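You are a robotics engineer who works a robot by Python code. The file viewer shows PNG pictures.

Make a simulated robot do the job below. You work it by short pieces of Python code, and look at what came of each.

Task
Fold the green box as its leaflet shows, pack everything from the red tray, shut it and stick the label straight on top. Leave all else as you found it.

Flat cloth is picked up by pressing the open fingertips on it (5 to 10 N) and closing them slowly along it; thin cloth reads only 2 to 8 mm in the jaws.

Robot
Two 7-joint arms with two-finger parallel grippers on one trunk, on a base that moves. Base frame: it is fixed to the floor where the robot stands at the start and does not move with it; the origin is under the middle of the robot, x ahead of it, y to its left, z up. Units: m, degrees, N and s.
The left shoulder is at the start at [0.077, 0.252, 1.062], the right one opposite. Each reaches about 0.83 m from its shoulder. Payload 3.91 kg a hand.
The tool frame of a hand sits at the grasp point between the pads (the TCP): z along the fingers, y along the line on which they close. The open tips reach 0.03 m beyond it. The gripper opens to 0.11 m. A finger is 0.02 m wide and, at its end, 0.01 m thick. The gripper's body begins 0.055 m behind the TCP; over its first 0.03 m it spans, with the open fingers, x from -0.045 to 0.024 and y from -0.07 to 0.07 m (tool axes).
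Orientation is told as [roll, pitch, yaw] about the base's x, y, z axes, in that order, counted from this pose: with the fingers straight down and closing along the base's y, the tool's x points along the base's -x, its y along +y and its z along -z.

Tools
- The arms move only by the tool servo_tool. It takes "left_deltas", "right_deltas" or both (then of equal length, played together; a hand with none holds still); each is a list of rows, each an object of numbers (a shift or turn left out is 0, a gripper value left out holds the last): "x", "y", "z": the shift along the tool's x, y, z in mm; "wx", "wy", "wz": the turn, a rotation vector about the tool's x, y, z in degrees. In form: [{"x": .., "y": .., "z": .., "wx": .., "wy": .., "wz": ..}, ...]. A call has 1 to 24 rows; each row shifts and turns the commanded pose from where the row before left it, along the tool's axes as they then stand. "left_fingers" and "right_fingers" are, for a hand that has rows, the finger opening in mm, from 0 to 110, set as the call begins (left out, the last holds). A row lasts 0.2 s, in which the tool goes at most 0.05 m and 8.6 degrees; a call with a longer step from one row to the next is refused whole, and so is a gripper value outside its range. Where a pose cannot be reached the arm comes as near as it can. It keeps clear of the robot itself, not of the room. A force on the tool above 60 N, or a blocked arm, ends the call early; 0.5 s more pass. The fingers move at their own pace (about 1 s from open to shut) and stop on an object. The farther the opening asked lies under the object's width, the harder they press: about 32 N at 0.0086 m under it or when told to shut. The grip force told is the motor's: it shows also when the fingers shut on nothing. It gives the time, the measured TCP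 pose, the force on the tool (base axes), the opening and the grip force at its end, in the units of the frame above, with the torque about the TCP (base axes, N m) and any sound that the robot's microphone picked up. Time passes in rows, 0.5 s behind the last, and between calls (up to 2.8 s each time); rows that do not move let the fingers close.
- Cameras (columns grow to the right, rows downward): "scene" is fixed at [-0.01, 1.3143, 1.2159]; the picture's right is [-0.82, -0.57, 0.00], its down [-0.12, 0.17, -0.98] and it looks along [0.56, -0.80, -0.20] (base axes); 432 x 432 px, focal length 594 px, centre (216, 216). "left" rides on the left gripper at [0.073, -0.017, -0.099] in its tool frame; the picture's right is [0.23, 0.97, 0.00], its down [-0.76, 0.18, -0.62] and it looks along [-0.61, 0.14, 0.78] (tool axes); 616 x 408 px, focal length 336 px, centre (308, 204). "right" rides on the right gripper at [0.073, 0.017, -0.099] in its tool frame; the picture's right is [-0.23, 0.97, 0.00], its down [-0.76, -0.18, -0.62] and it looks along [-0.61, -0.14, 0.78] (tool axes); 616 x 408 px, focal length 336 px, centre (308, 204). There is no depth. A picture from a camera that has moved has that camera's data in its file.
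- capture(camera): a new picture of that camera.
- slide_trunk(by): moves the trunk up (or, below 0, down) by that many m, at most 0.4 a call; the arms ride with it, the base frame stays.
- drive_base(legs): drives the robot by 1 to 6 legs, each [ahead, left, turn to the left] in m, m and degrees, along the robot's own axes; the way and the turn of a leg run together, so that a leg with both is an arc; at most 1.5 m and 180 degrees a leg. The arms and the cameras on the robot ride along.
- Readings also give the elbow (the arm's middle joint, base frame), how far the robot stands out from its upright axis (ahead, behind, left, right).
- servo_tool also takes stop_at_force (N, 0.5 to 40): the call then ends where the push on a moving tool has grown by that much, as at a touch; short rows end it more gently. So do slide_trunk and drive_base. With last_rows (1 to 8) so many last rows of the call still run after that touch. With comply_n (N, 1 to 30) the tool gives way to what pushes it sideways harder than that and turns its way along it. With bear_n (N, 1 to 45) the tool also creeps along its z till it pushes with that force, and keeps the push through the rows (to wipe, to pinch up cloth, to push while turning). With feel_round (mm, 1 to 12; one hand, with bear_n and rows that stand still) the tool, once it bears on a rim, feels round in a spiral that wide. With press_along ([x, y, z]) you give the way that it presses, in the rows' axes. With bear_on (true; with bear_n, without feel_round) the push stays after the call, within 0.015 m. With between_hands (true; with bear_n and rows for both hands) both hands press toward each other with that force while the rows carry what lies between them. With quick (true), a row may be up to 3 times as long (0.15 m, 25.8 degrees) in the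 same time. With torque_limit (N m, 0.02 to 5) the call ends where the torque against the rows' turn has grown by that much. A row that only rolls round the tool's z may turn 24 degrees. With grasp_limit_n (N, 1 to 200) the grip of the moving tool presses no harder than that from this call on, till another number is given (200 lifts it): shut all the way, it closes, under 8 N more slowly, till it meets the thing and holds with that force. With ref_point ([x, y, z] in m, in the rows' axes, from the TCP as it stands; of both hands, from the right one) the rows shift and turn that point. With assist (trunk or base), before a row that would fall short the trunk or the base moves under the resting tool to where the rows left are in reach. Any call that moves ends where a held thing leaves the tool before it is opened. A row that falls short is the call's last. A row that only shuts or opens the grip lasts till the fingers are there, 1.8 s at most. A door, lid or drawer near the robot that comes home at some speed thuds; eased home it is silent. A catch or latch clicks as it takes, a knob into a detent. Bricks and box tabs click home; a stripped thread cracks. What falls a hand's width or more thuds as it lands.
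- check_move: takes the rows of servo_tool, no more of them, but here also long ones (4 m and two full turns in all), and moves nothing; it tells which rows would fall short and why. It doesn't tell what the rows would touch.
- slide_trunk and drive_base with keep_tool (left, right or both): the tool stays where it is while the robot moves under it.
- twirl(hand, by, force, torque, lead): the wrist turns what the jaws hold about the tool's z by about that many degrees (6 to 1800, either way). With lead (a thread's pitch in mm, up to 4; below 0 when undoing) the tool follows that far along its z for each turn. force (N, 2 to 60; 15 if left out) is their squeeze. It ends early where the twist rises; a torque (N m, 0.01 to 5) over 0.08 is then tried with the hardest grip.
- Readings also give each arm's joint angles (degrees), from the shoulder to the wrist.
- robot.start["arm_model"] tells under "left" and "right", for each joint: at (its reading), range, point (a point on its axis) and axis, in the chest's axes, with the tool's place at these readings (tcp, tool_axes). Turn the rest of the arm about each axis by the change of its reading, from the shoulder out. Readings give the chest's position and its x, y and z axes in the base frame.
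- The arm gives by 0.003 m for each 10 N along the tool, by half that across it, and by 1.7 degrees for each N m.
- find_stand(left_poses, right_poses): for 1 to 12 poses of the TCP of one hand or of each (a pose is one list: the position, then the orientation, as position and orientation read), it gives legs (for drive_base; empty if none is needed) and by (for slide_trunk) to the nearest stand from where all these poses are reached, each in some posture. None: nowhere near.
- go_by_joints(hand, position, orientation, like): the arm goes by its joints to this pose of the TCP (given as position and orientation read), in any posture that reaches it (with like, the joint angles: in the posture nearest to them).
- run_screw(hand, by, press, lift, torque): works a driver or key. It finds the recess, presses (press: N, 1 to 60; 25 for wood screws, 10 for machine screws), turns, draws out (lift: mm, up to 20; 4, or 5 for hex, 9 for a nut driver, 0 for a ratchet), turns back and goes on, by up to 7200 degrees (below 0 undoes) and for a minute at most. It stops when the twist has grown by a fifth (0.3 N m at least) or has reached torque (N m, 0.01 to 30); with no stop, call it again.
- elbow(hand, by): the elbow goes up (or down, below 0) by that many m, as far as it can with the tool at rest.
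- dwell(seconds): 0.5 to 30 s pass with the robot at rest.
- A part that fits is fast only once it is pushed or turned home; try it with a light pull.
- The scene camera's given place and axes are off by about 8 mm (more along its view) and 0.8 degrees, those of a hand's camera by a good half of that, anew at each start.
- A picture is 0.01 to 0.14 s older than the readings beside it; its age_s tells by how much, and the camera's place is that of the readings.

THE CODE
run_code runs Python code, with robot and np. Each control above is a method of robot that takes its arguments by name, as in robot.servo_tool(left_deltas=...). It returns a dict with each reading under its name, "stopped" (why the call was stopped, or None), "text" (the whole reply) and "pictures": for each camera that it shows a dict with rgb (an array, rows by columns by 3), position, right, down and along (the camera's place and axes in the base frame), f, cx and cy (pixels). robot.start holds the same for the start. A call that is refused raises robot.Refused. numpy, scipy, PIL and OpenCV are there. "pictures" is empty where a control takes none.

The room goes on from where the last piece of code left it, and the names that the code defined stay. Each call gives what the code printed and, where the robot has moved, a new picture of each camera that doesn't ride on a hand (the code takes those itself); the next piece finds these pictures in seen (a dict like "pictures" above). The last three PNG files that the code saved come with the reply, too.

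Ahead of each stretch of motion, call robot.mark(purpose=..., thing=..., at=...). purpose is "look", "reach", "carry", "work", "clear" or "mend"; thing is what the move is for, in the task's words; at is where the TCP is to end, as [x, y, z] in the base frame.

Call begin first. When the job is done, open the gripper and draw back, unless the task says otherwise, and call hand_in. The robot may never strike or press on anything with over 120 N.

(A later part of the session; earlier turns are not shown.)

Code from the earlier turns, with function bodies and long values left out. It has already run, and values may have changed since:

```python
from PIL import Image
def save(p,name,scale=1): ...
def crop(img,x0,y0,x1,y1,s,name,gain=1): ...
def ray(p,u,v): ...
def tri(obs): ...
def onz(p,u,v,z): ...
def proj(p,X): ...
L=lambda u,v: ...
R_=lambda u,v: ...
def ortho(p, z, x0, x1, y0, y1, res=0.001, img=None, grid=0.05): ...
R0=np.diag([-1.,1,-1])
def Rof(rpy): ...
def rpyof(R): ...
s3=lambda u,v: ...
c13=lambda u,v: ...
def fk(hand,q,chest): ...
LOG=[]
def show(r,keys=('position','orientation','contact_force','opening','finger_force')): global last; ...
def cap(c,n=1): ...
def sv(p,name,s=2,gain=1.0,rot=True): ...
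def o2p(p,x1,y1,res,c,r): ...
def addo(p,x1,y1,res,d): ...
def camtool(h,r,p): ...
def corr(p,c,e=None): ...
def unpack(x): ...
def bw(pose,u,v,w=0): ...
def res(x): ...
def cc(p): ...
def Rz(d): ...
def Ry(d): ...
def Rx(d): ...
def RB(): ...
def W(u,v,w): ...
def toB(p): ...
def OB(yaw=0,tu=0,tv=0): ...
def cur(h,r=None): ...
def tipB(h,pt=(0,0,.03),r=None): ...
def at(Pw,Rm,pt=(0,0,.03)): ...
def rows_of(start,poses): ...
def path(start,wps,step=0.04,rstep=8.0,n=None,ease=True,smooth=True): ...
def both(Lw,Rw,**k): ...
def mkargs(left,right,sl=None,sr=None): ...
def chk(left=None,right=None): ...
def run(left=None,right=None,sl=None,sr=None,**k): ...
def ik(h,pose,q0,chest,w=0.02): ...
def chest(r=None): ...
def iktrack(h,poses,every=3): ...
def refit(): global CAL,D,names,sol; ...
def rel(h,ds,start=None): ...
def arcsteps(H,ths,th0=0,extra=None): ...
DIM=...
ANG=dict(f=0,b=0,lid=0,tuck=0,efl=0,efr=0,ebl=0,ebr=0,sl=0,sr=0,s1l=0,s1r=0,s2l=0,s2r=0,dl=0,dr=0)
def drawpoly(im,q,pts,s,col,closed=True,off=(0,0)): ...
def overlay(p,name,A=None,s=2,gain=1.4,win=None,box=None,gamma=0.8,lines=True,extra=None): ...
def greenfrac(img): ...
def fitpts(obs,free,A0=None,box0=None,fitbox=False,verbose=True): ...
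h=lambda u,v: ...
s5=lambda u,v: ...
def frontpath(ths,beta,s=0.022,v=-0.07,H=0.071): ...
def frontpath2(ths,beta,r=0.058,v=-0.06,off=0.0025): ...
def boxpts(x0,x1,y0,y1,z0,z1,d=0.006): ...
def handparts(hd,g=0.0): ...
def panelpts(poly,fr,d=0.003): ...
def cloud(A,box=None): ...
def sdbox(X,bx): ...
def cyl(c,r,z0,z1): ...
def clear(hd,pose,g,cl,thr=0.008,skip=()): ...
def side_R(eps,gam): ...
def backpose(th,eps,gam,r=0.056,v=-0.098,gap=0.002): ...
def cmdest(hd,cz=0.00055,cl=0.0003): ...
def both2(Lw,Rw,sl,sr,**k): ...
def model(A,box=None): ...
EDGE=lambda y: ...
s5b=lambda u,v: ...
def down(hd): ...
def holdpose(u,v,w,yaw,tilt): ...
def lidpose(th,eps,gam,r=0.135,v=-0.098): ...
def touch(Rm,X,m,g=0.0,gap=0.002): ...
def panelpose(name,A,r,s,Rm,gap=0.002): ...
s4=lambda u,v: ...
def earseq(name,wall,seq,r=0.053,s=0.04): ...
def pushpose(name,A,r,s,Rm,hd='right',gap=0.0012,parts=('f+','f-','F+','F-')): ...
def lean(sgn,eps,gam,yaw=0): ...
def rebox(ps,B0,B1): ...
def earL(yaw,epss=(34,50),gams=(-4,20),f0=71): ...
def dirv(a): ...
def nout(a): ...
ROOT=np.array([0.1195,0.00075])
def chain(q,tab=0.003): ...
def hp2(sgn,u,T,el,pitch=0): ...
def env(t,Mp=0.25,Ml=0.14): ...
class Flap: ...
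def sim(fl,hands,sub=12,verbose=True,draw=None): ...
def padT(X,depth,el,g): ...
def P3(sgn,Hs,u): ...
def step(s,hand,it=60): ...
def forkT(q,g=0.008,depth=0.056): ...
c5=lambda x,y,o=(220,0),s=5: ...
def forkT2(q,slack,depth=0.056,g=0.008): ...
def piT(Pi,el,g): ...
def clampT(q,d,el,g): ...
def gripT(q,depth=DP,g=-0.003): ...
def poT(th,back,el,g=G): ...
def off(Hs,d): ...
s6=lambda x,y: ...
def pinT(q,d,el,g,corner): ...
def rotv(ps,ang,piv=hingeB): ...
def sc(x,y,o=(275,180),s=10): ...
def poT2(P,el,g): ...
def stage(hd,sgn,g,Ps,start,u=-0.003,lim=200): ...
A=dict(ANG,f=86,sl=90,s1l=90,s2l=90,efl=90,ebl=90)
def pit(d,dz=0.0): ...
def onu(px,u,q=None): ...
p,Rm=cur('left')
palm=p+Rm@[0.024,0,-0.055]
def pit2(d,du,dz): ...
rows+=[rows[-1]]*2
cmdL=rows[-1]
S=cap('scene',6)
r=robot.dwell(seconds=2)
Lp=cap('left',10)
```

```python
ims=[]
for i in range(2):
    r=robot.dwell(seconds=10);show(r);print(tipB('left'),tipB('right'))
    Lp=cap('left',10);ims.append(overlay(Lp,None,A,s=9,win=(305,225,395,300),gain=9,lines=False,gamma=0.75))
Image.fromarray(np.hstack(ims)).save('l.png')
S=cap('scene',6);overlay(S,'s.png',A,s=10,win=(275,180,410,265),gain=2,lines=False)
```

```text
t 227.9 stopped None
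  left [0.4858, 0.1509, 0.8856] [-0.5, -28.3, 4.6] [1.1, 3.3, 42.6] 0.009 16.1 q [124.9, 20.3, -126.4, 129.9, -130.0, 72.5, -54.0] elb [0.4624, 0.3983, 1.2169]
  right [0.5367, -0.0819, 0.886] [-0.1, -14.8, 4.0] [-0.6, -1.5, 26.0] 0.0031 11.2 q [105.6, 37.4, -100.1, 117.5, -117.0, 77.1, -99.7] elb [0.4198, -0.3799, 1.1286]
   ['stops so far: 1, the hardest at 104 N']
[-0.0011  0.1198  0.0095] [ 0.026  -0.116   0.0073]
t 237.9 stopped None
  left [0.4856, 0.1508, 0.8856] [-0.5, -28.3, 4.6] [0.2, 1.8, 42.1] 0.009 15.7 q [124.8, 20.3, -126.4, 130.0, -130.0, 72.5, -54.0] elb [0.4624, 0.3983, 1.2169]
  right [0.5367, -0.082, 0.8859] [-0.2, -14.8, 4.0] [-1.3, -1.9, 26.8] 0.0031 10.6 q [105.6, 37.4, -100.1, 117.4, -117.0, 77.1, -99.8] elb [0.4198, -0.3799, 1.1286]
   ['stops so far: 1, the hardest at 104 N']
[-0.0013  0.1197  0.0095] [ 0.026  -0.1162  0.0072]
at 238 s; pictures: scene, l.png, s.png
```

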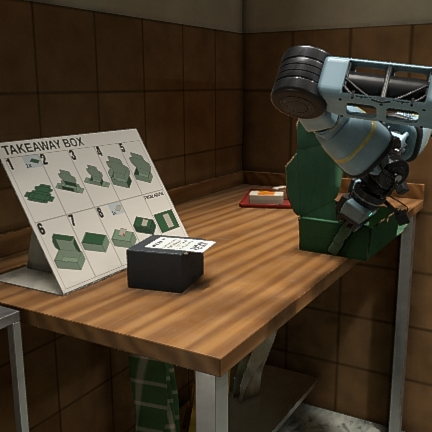

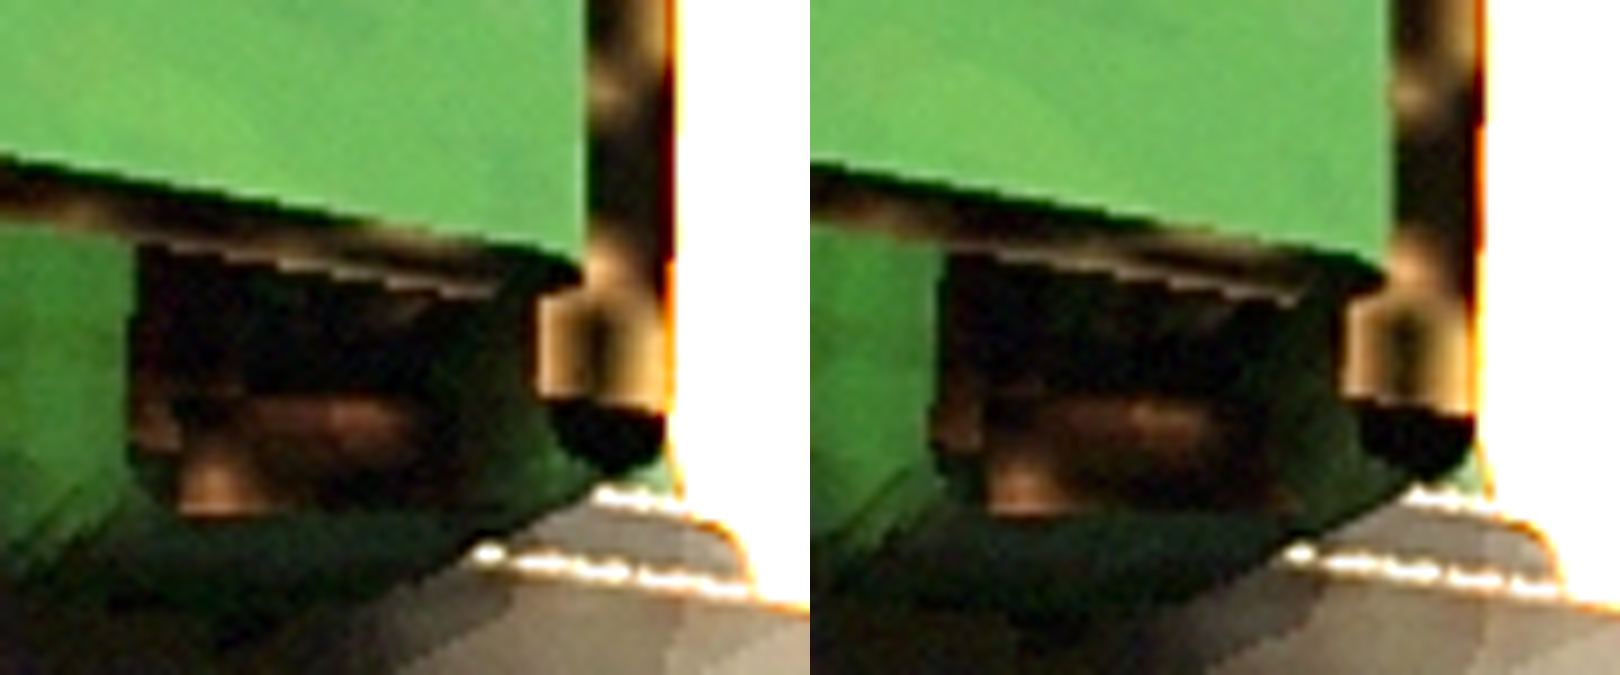

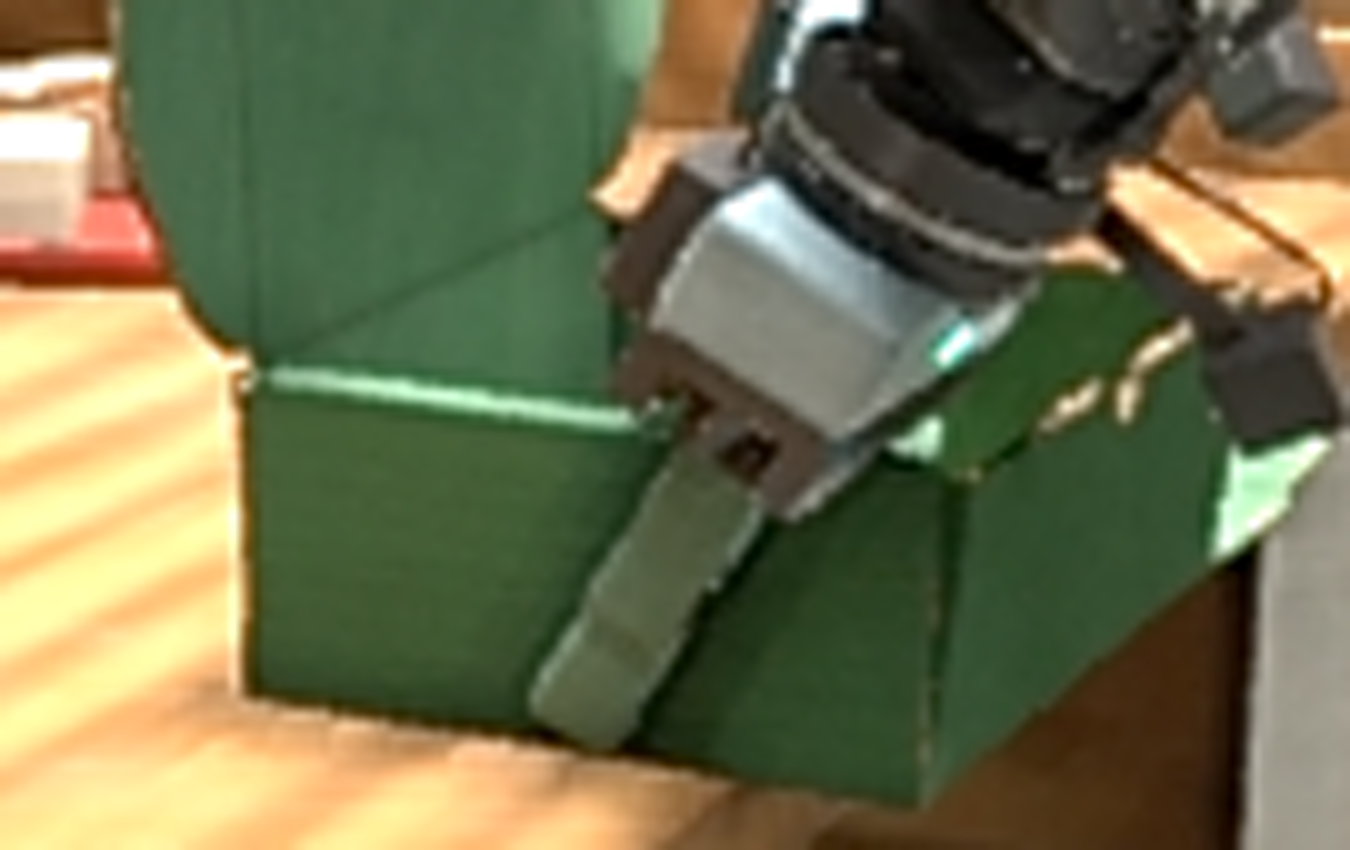

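```python
def cap(c,n=1):
    ps=[]
    for i in range(n):
        x=robot.capture(camera=c);ps.append(x['pictures'][c])
        if x['text'].strip()!='taken': print('capture text:',x['text'][:300])
    p=dict(ps[-1]);p['rgb']=np.mean([q['rgb'].astype(float) for q in ps],0);p['cam']=c
    LOG.append(p);return p
print(toB(cmdL[0]+cmdL[1]@[0.024,0,-0.055]),toB(cur('left')[0]+cur('left')[1]@[0.024,0,-0.055]))
Rp31=RB()@Ry(-31)@R0
def palmpose(u,v,w,Rm=None): return at(W(u,v,w),Rp31 if Rm is None else Rm,(0.024,0,-0.055))
pm=toB(cur('left')[0]+cur('left')[1]@[0.024,0,-0.055])
rows=[palmpose(pm[0]+0.001,0.1197,pm[2]-0.009),palmpose(pm[0]+0.002,0.1197,pm[2]+0.0005)]
robot.mark(purpose='mend',thing='top of the left inner wall of the green box, to press it further back',at=[float(x) for x in palmpose(-0.038,0.1197,0.075)[0]])
r=run(rows,None,sl=cmdL);cmdL=rows[-1]
print(toB(cur('left')[0]+cur('left')[1]@[0.024,0,-0.055]),tipB('right'))
Lp=cap('left',10);overlay(Lp,'l.png',A,s=9,win=(305,225,395,300),gain=9,lines=False,gamma=0.75)
```

```text
[-0.0605  0.1191  0.0508] [-0.0628  0.12    0.0729]
t 238.7 stopped None
  left [0.4869, 0.1498, 0.8894] [0.0, -29.5, 4.3] [1.3, -6.4, -2.7] 0.0096 16.1 q [125.8, 19.6, -126.8, 130.6, -130.3, 73.4, -52.9] elb [0.4594, 0.3948, 1.2239]
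  right [0.5382, -0.0814, 0.8849] [0.3, -13.7, 3.9] [-1.7, -0.5, 24.8] 0.003 10.6 q [105.5, 37.4, -100.0, 117.0, -115.9, 76.9, -100.3] elb [0.4187, -0.3791, 1.1253]
   ["left joints allow a turn about the tool's z of: [140.0, -280.0]", 'stops so far: 1, the hardest at 104 N']
   left err mm [-2.5 -0.9  1. ] deg [-0.1  1.5  0.1] tipB [0.0004 0.1188 0.0136] F_B [ 0.8 -6.5 -2.7]
[-0.0623  0.1187  0.0758] [ 0.027  -0.1155  0.0061]
at 239 s; pictures: scene, l.png
```

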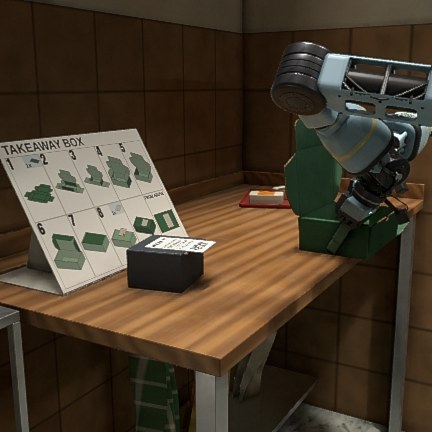

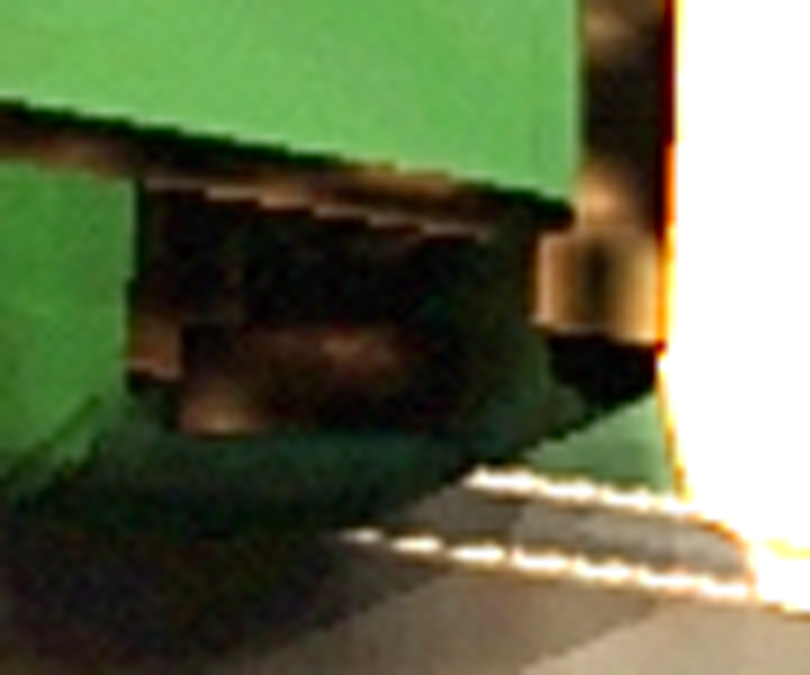

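```python
rows=[palmpose(-0.058,0.119,0.078),palmpose(-0.046,0.119,0.0785),palmpose(-0.037,0.119,0.077)]
r=run(rows,None,sl=cmdL,left_fingers=15);cmdL=rows[-1]
Lp=cap('left',10);overlay(Lp,'l0.png',A,gain=3,lines=False,gamma=0.75)
robot.mark(purpose='work',thing='press the top of the left inner wall of the green box down till its tabs click',at=[float(x) for x in palmpose(-0.037,0.119,0.075)[0]])
r=robot.servo_tool(left_deltas=[{'x':0}]*8,left_fingers=0,grasp_limit_n=14,bear_n=38,bear_on=True,press_along=down('left'));show(r)
print(toB(cur('left')[0]+cur('left')[1]@[0.024,0,-0.055]),tipB('left'),tipB('right'),r['left_ft_torque'])
Lp=cap('left',10);overlay(Lp,'l.png',A,gain=4,lines=False,gamma=0.75)
S=cap('scene',6);overlay(S,'s.png',A,s=10,win=(275,180,410,265),gain=2,lines=False);print(np.round(S['rgb'][213:224,305:309,1].mean(1)))
```

```text
t 239.9 stopped None
  left [0.513, 0.1536, 0.8937] [-0.1, -30.7, 4.4] [0.0, 0.6, -0.6] 0.0149 0.0 q [126.4, 20.7, -127.0, 127.4, -130.3, 71.3, -56.2] elb [0.4557, 0.3991, 1.2275]
  right [0.5382, -0.0812, 0.8849] [-0.1, -13.7, 3.9] [-1.8, -2.1, 25.8] 0.0031 11.0 q [105.5, 37.2, -100.1, 116.9, -116.0, 77.1, -100.3] elb [0.4187, -0.3791, 1.1253]
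   ["left joints allow a turn about the tool's z of: [130.0, -280.0]", 'stops so far: 1, the hardest at 104 N']
   left err mm [0.1 1.6 1.8] deg [-0.1  0.3  0.2] tipB [0.0273 0.1206 0.0182] F_B [ 0.   0.6 -0.6]
t 242.9 stopped None
  left [0.5108, 0.152, 0.8882] [-0.3, -29.5, 4.5] [-0.6, 3.1, 37.1] 0.0092 12.1 q [125.6, 20.9, -126.9, 126.4, -129.8, 70.1, -57.3] elb [0.4576, 0.3989, 1.2235]
  right [0.5381, -0.0812, 0.8849] [-0.2, -14.0, 4.0] [1.5, -1.0, 26.2] 0.0031 10.9 q [105.4, 37.2, -100.1, 116.6, -116.1, 77.0, -100.4] elb [0.4187, -0.3777, 1.1287]
   ["left joints allow a turn about the tool's z of: [130.0, -280.0]", 'stops so far: 1, the hardest at 104 N']
[-0.0383  0.1192  0.0746] [0.0244 0.1191 0.0124] [ 0.0271 -0.1155  0.0061] [0.01, 1.22, 0.02]
[ 39.  40.  43.  42.  55. 120.  83.  38.  34.  37.  39.]
at 243 s; pictures: scene, l0.png, l.png, s.png
```

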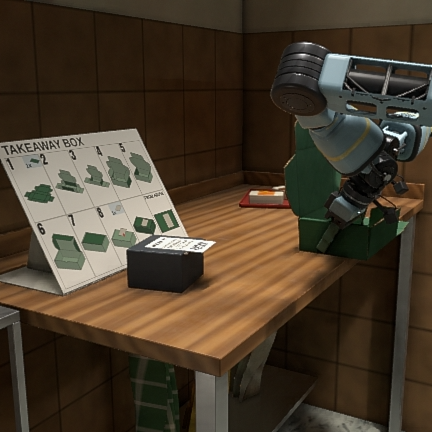

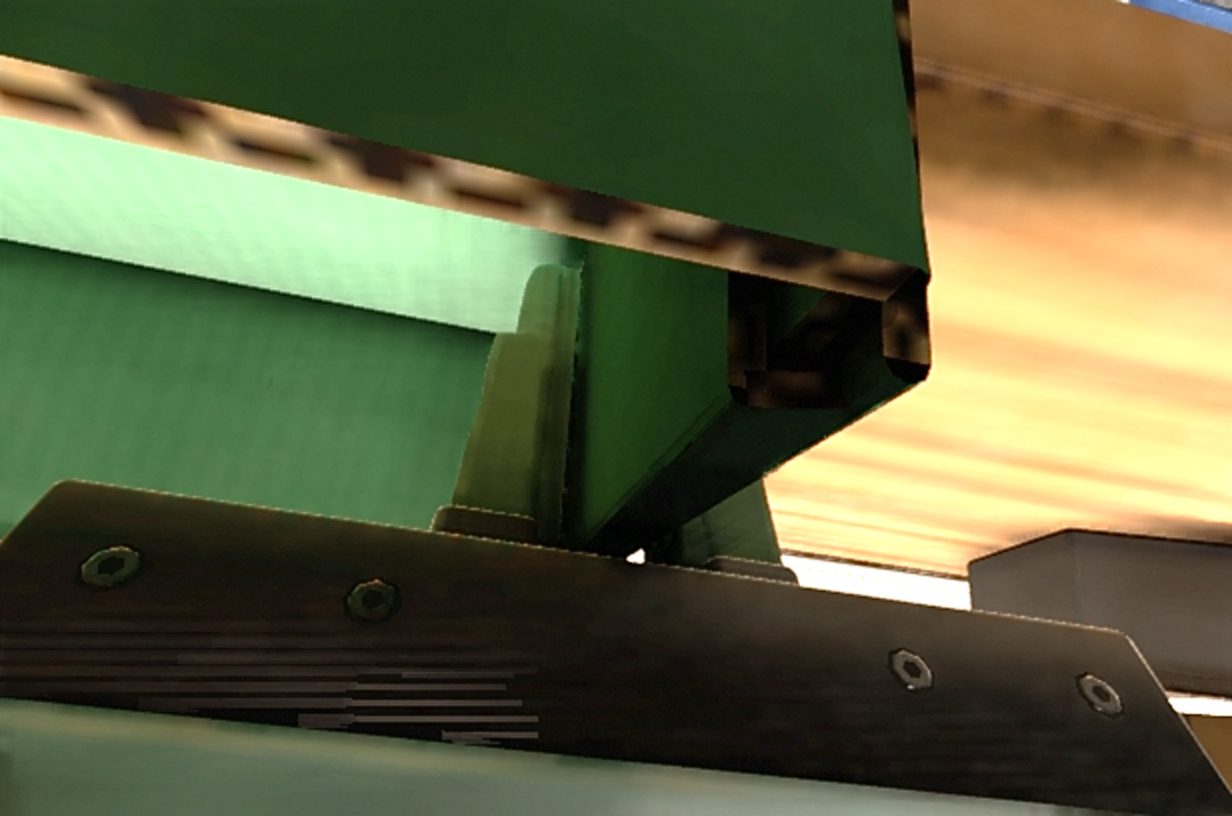

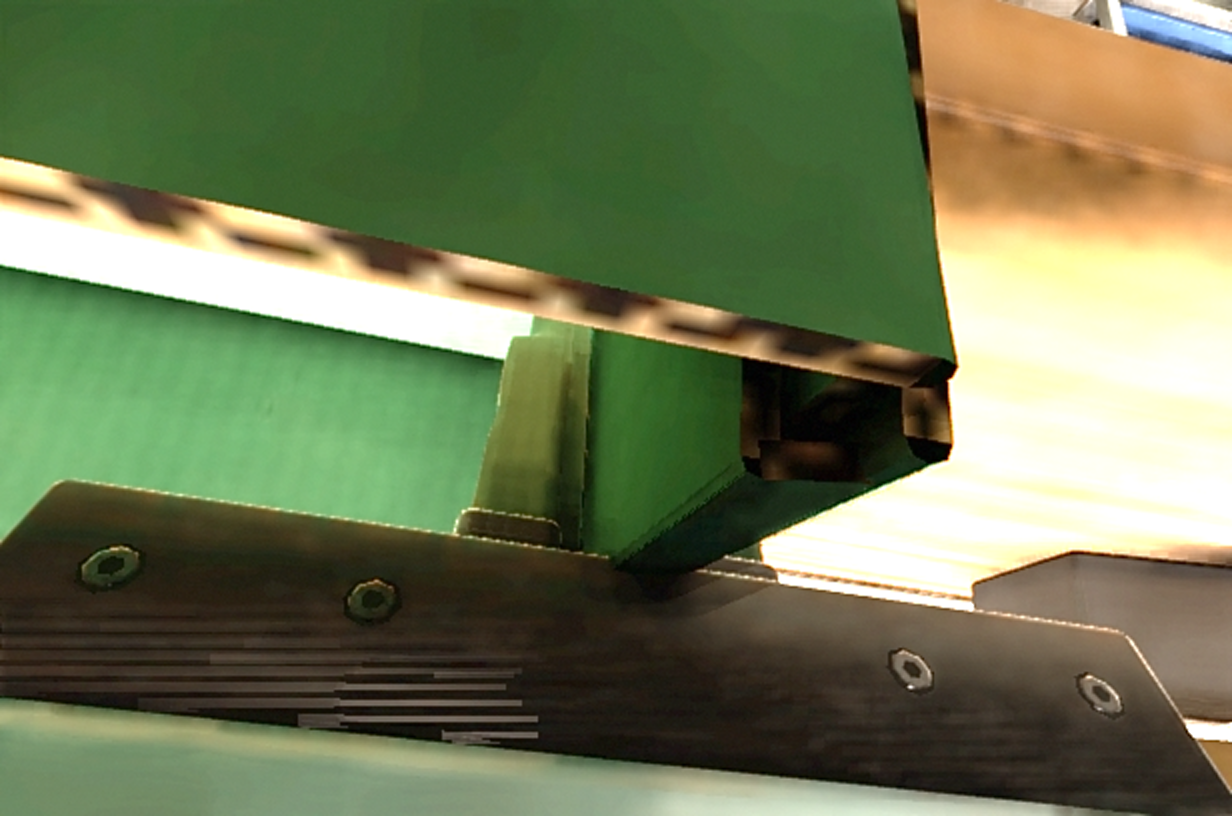

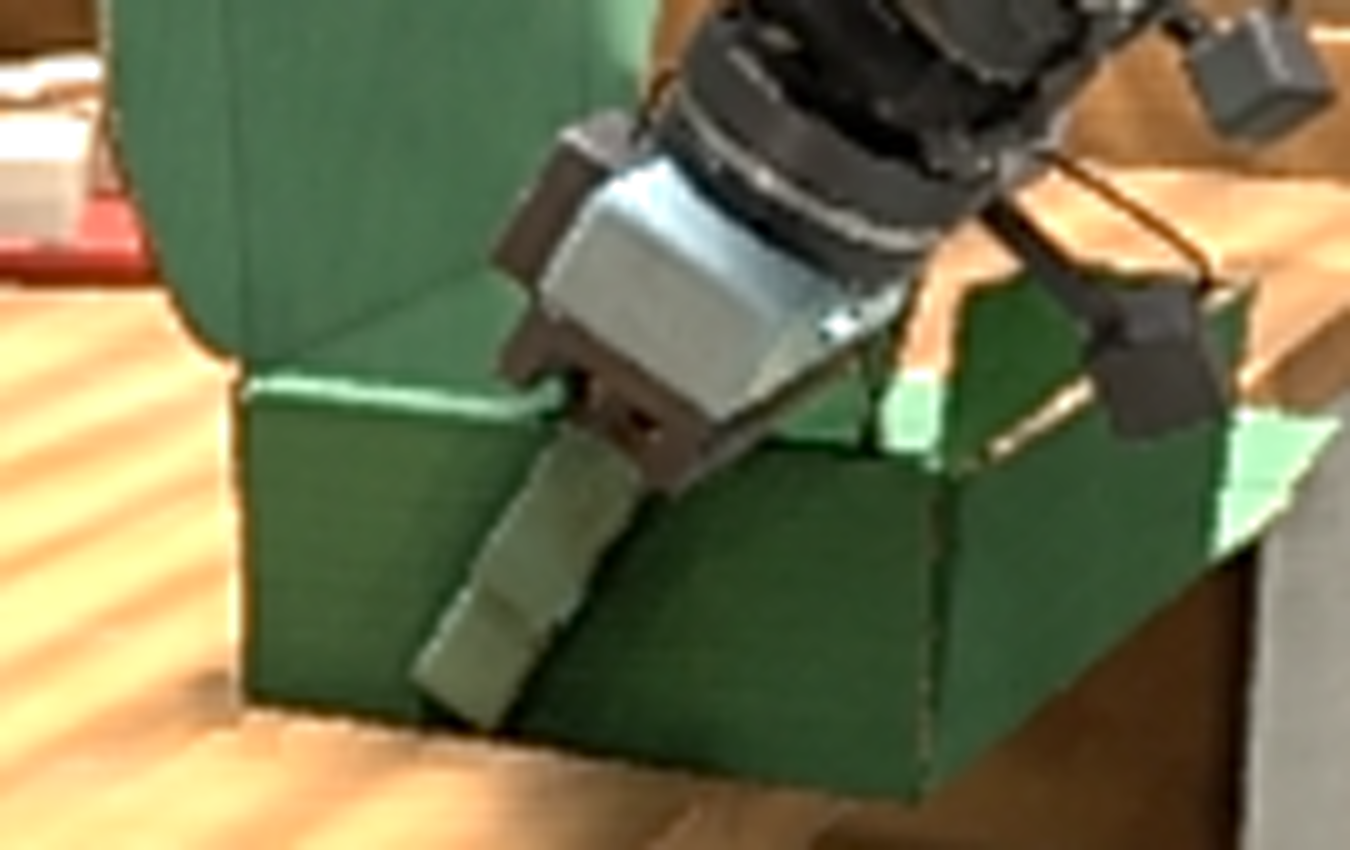

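```python
import inspect
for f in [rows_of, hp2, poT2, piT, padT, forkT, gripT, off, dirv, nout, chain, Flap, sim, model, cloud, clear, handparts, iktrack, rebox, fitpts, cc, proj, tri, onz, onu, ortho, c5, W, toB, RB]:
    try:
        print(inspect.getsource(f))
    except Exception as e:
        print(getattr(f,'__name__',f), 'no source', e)
print(ANG)
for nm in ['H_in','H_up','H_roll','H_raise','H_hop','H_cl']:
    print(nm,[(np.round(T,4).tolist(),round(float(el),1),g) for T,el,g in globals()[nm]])
pS=cap('scene',4);pL=cap('left',4);pR=cap('right',4)
overlay(pS,'a.png',lines=False,s=2);overlay(pL,'b.png',lines=False,s=2);overlay(pR,'c.png',lines=False,s=2)
```

```text
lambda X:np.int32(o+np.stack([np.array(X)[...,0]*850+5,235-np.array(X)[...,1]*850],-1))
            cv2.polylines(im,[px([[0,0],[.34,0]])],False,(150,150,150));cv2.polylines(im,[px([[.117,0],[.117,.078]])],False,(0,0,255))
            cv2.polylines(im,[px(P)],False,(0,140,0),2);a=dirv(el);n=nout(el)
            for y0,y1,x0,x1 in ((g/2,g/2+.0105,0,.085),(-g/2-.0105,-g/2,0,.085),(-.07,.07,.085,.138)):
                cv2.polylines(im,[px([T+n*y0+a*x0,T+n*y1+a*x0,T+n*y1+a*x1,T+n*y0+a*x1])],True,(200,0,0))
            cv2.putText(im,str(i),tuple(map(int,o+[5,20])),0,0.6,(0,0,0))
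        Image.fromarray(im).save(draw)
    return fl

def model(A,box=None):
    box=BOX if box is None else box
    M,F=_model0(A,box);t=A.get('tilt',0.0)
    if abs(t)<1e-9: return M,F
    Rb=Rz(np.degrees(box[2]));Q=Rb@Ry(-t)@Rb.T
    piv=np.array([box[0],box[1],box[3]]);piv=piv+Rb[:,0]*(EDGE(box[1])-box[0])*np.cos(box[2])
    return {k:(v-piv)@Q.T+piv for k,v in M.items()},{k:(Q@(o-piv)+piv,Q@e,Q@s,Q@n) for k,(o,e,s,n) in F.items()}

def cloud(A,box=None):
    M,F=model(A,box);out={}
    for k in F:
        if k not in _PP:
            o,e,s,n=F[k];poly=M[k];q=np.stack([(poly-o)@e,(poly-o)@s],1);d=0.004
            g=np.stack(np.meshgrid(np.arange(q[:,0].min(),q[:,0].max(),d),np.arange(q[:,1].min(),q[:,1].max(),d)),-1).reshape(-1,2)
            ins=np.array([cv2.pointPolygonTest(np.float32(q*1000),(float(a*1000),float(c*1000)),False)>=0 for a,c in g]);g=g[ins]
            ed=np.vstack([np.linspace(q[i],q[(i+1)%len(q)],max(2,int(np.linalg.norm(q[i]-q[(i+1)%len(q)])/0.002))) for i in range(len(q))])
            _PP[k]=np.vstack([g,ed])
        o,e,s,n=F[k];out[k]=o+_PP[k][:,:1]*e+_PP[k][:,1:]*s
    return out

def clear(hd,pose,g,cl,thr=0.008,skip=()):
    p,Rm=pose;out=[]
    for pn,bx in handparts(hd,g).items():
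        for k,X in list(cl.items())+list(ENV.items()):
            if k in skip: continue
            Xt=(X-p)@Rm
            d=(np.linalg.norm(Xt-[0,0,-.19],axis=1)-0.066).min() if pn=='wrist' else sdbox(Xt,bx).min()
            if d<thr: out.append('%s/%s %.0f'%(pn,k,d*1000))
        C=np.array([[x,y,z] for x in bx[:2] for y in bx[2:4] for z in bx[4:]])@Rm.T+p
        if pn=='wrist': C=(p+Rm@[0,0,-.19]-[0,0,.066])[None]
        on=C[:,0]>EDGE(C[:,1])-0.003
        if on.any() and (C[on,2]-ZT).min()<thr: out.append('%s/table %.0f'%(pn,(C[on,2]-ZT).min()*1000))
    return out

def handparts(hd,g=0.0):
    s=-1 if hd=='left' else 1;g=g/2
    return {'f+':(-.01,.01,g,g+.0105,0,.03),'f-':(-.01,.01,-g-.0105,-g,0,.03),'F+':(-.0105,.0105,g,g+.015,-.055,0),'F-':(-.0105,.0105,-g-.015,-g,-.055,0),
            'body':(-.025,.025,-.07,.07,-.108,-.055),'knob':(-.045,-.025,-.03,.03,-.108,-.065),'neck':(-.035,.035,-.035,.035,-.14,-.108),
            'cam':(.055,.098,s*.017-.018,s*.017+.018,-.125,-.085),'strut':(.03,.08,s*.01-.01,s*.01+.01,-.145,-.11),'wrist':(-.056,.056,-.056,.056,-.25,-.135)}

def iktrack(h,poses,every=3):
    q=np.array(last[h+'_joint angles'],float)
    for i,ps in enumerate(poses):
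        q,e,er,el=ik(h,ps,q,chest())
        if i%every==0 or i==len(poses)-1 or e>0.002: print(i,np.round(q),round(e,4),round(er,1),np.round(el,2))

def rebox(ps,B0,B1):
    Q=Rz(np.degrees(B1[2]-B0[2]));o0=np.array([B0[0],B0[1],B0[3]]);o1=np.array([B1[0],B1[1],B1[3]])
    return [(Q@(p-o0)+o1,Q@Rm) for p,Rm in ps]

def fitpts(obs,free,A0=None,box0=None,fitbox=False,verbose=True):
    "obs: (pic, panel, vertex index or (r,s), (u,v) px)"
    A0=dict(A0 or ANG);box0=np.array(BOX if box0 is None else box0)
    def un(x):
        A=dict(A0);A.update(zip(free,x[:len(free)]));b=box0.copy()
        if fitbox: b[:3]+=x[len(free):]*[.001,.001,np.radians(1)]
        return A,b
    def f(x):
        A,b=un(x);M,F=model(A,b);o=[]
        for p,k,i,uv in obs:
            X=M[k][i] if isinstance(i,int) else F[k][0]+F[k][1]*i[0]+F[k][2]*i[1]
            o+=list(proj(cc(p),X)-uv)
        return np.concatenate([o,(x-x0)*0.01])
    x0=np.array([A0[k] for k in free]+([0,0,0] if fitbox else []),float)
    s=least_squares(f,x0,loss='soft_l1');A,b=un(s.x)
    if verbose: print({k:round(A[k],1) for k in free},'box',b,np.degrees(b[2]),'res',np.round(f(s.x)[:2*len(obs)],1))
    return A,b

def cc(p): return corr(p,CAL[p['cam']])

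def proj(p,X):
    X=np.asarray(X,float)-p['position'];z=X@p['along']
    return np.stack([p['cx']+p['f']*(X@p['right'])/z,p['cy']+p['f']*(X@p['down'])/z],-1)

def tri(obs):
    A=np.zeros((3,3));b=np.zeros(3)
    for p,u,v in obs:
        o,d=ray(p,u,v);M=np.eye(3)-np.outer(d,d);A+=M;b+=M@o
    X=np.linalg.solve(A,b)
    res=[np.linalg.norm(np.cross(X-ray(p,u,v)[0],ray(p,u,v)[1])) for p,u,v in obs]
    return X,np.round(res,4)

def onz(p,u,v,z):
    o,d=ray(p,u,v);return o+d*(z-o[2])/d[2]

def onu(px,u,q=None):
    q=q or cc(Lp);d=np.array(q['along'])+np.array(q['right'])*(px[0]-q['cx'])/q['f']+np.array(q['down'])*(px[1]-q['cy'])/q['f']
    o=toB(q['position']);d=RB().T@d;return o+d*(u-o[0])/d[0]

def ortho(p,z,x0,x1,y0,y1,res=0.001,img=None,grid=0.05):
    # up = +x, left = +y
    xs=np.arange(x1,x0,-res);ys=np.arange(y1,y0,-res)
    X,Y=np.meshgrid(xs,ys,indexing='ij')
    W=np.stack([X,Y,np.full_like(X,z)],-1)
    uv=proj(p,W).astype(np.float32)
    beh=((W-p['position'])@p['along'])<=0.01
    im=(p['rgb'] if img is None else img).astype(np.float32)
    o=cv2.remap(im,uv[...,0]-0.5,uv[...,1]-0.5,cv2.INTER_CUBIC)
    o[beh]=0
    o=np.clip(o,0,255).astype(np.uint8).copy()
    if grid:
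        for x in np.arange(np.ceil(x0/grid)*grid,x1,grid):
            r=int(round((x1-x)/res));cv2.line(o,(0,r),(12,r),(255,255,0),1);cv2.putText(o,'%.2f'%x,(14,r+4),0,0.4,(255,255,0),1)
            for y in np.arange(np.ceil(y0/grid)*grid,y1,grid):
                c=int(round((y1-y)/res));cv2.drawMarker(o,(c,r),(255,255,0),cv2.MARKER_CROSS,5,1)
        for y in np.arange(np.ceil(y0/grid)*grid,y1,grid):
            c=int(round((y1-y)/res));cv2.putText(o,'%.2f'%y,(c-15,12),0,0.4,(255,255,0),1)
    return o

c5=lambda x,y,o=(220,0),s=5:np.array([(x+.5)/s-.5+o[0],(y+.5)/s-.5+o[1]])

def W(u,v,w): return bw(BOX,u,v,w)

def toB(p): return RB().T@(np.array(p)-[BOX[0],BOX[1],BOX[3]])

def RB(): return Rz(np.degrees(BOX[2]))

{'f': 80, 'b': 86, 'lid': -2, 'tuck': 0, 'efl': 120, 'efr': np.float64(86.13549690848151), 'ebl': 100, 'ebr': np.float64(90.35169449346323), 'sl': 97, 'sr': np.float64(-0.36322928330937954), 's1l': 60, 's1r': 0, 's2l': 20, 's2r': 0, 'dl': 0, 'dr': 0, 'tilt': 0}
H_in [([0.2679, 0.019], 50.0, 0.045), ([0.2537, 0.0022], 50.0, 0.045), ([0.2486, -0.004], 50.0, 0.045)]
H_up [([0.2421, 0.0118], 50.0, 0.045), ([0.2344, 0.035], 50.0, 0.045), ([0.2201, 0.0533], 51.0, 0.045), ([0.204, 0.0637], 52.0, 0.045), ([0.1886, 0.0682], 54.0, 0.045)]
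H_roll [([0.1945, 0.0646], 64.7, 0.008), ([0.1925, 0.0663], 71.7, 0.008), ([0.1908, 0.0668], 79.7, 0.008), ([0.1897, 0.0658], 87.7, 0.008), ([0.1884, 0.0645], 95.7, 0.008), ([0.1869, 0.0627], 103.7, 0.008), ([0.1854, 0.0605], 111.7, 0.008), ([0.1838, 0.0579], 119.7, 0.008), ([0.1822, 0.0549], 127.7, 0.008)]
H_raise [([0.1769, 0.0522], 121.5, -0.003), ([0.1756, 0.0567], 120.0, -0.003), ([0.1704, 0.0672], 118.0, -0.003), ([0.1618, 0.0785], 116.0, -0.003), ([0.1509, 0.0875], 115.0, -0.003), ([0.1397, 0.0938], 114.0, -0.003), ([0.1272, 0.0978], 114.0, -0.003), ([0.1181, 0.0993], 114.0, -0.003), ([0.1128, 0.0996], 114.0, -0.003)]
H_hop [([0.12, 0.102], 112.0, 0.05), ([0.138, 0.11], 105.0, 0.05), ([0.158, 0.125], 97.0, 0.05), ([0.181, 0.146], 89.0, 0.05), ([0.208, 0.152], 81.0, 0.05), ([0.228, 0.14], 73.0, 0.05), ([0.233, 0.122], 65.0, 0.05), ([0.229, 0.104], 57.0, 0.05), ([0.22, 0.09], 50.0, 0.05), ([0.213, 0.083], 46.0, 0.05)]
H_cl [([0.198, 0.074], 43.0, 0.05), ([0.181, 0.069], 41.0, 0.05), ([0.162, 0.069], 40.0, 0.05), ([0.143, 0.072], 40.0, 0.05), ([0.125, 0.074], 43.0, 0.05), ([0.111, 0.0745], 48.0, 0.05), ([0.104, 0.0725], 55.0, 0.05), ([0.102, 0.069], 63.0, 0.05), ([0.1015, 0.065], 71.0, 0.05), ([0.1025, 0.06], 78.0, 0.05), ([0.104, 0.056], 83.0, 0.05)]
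at 243 s; pictures: a.png, b.png, c.png
```

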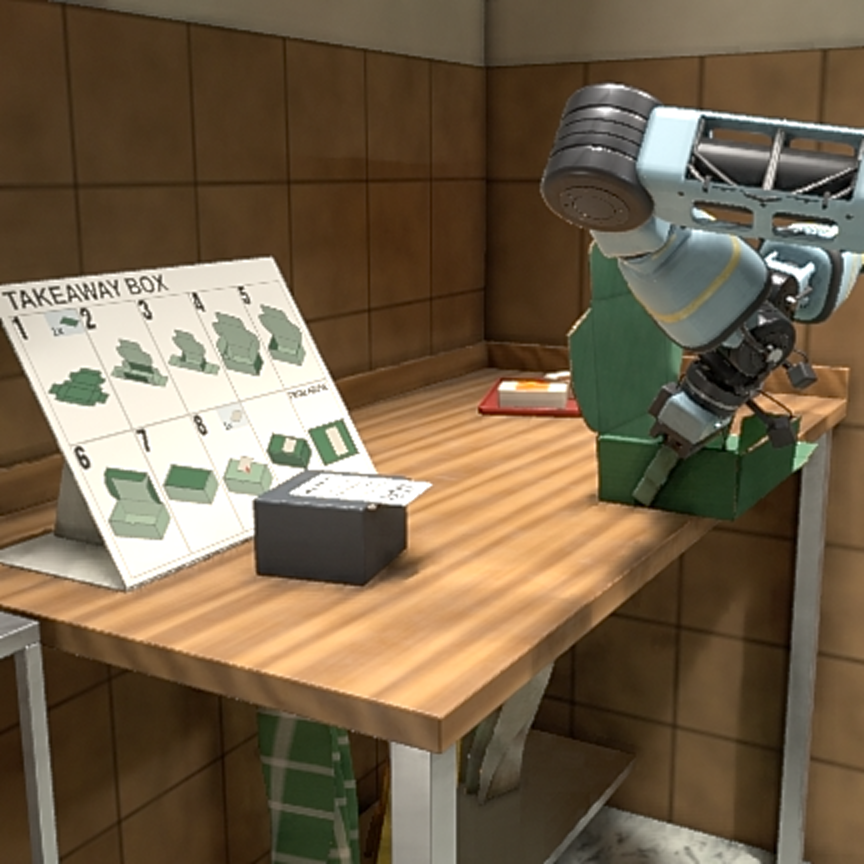

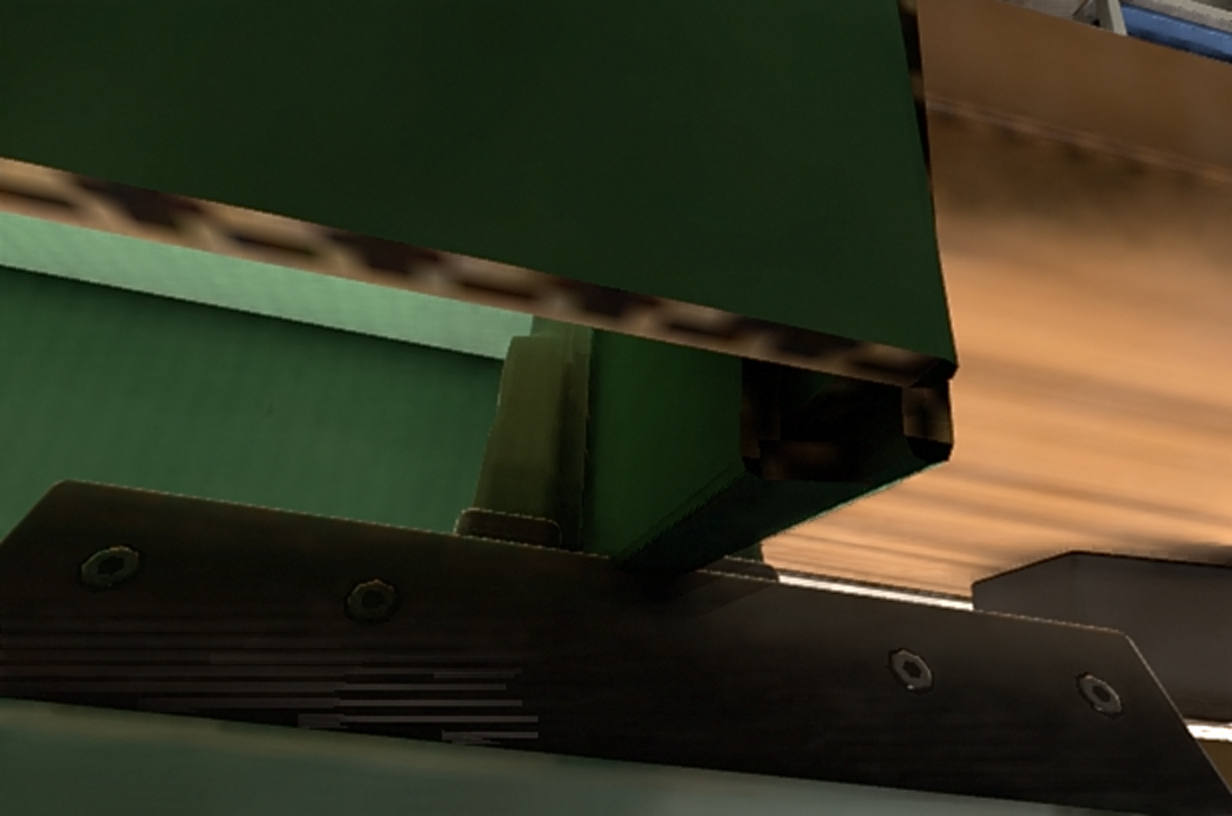

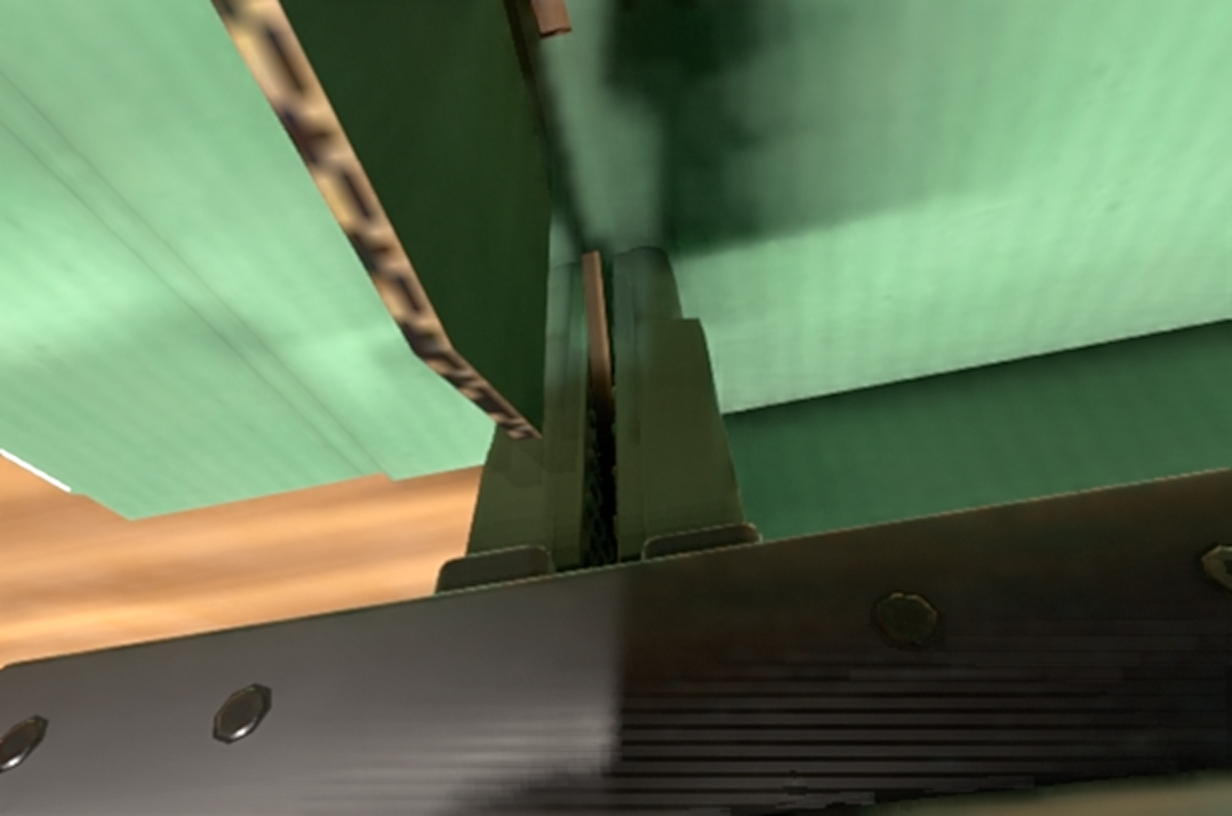

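```python
print(DIM,ROOT)
ANG.update(f=86,b=87,sl=90,s1l=82,s2l=98,efl=90,ebl=90)
overlay(pR,'a.png',s=2);overlay(pL,'b.png',s=2)
A1,_=fitpts([(pR,'efr',4,(428/2,355/2)),(pR,'efr',3,(530/2,435/2))],['f','efr'])
overlay(pS,'c.png',s=5,win=(270,170,432,280))
```

```text
{'a': 0.078, 'b': 0.1195, 'H': 0.071, 'be': 0.1183, 'Ho': 0.0748, 'br': 0.0053, 'Hi': 0.0715, 'Hb': 0.0725, 'Ll': 0.1483, 'bl': 0.1097, 'Ht': 0.069, 't': 0.0015} [0.1195 0.0008]
{'f': np.float64(86.8), 'efr': np.float64(87.2)} box [0.5099 0.0324 0.0732 0.8497] 4.195447001558775 res [  0.3 -13.8  -0.8 -13.7]
at 243 s; pictures: a.png, b.png, c.png
```

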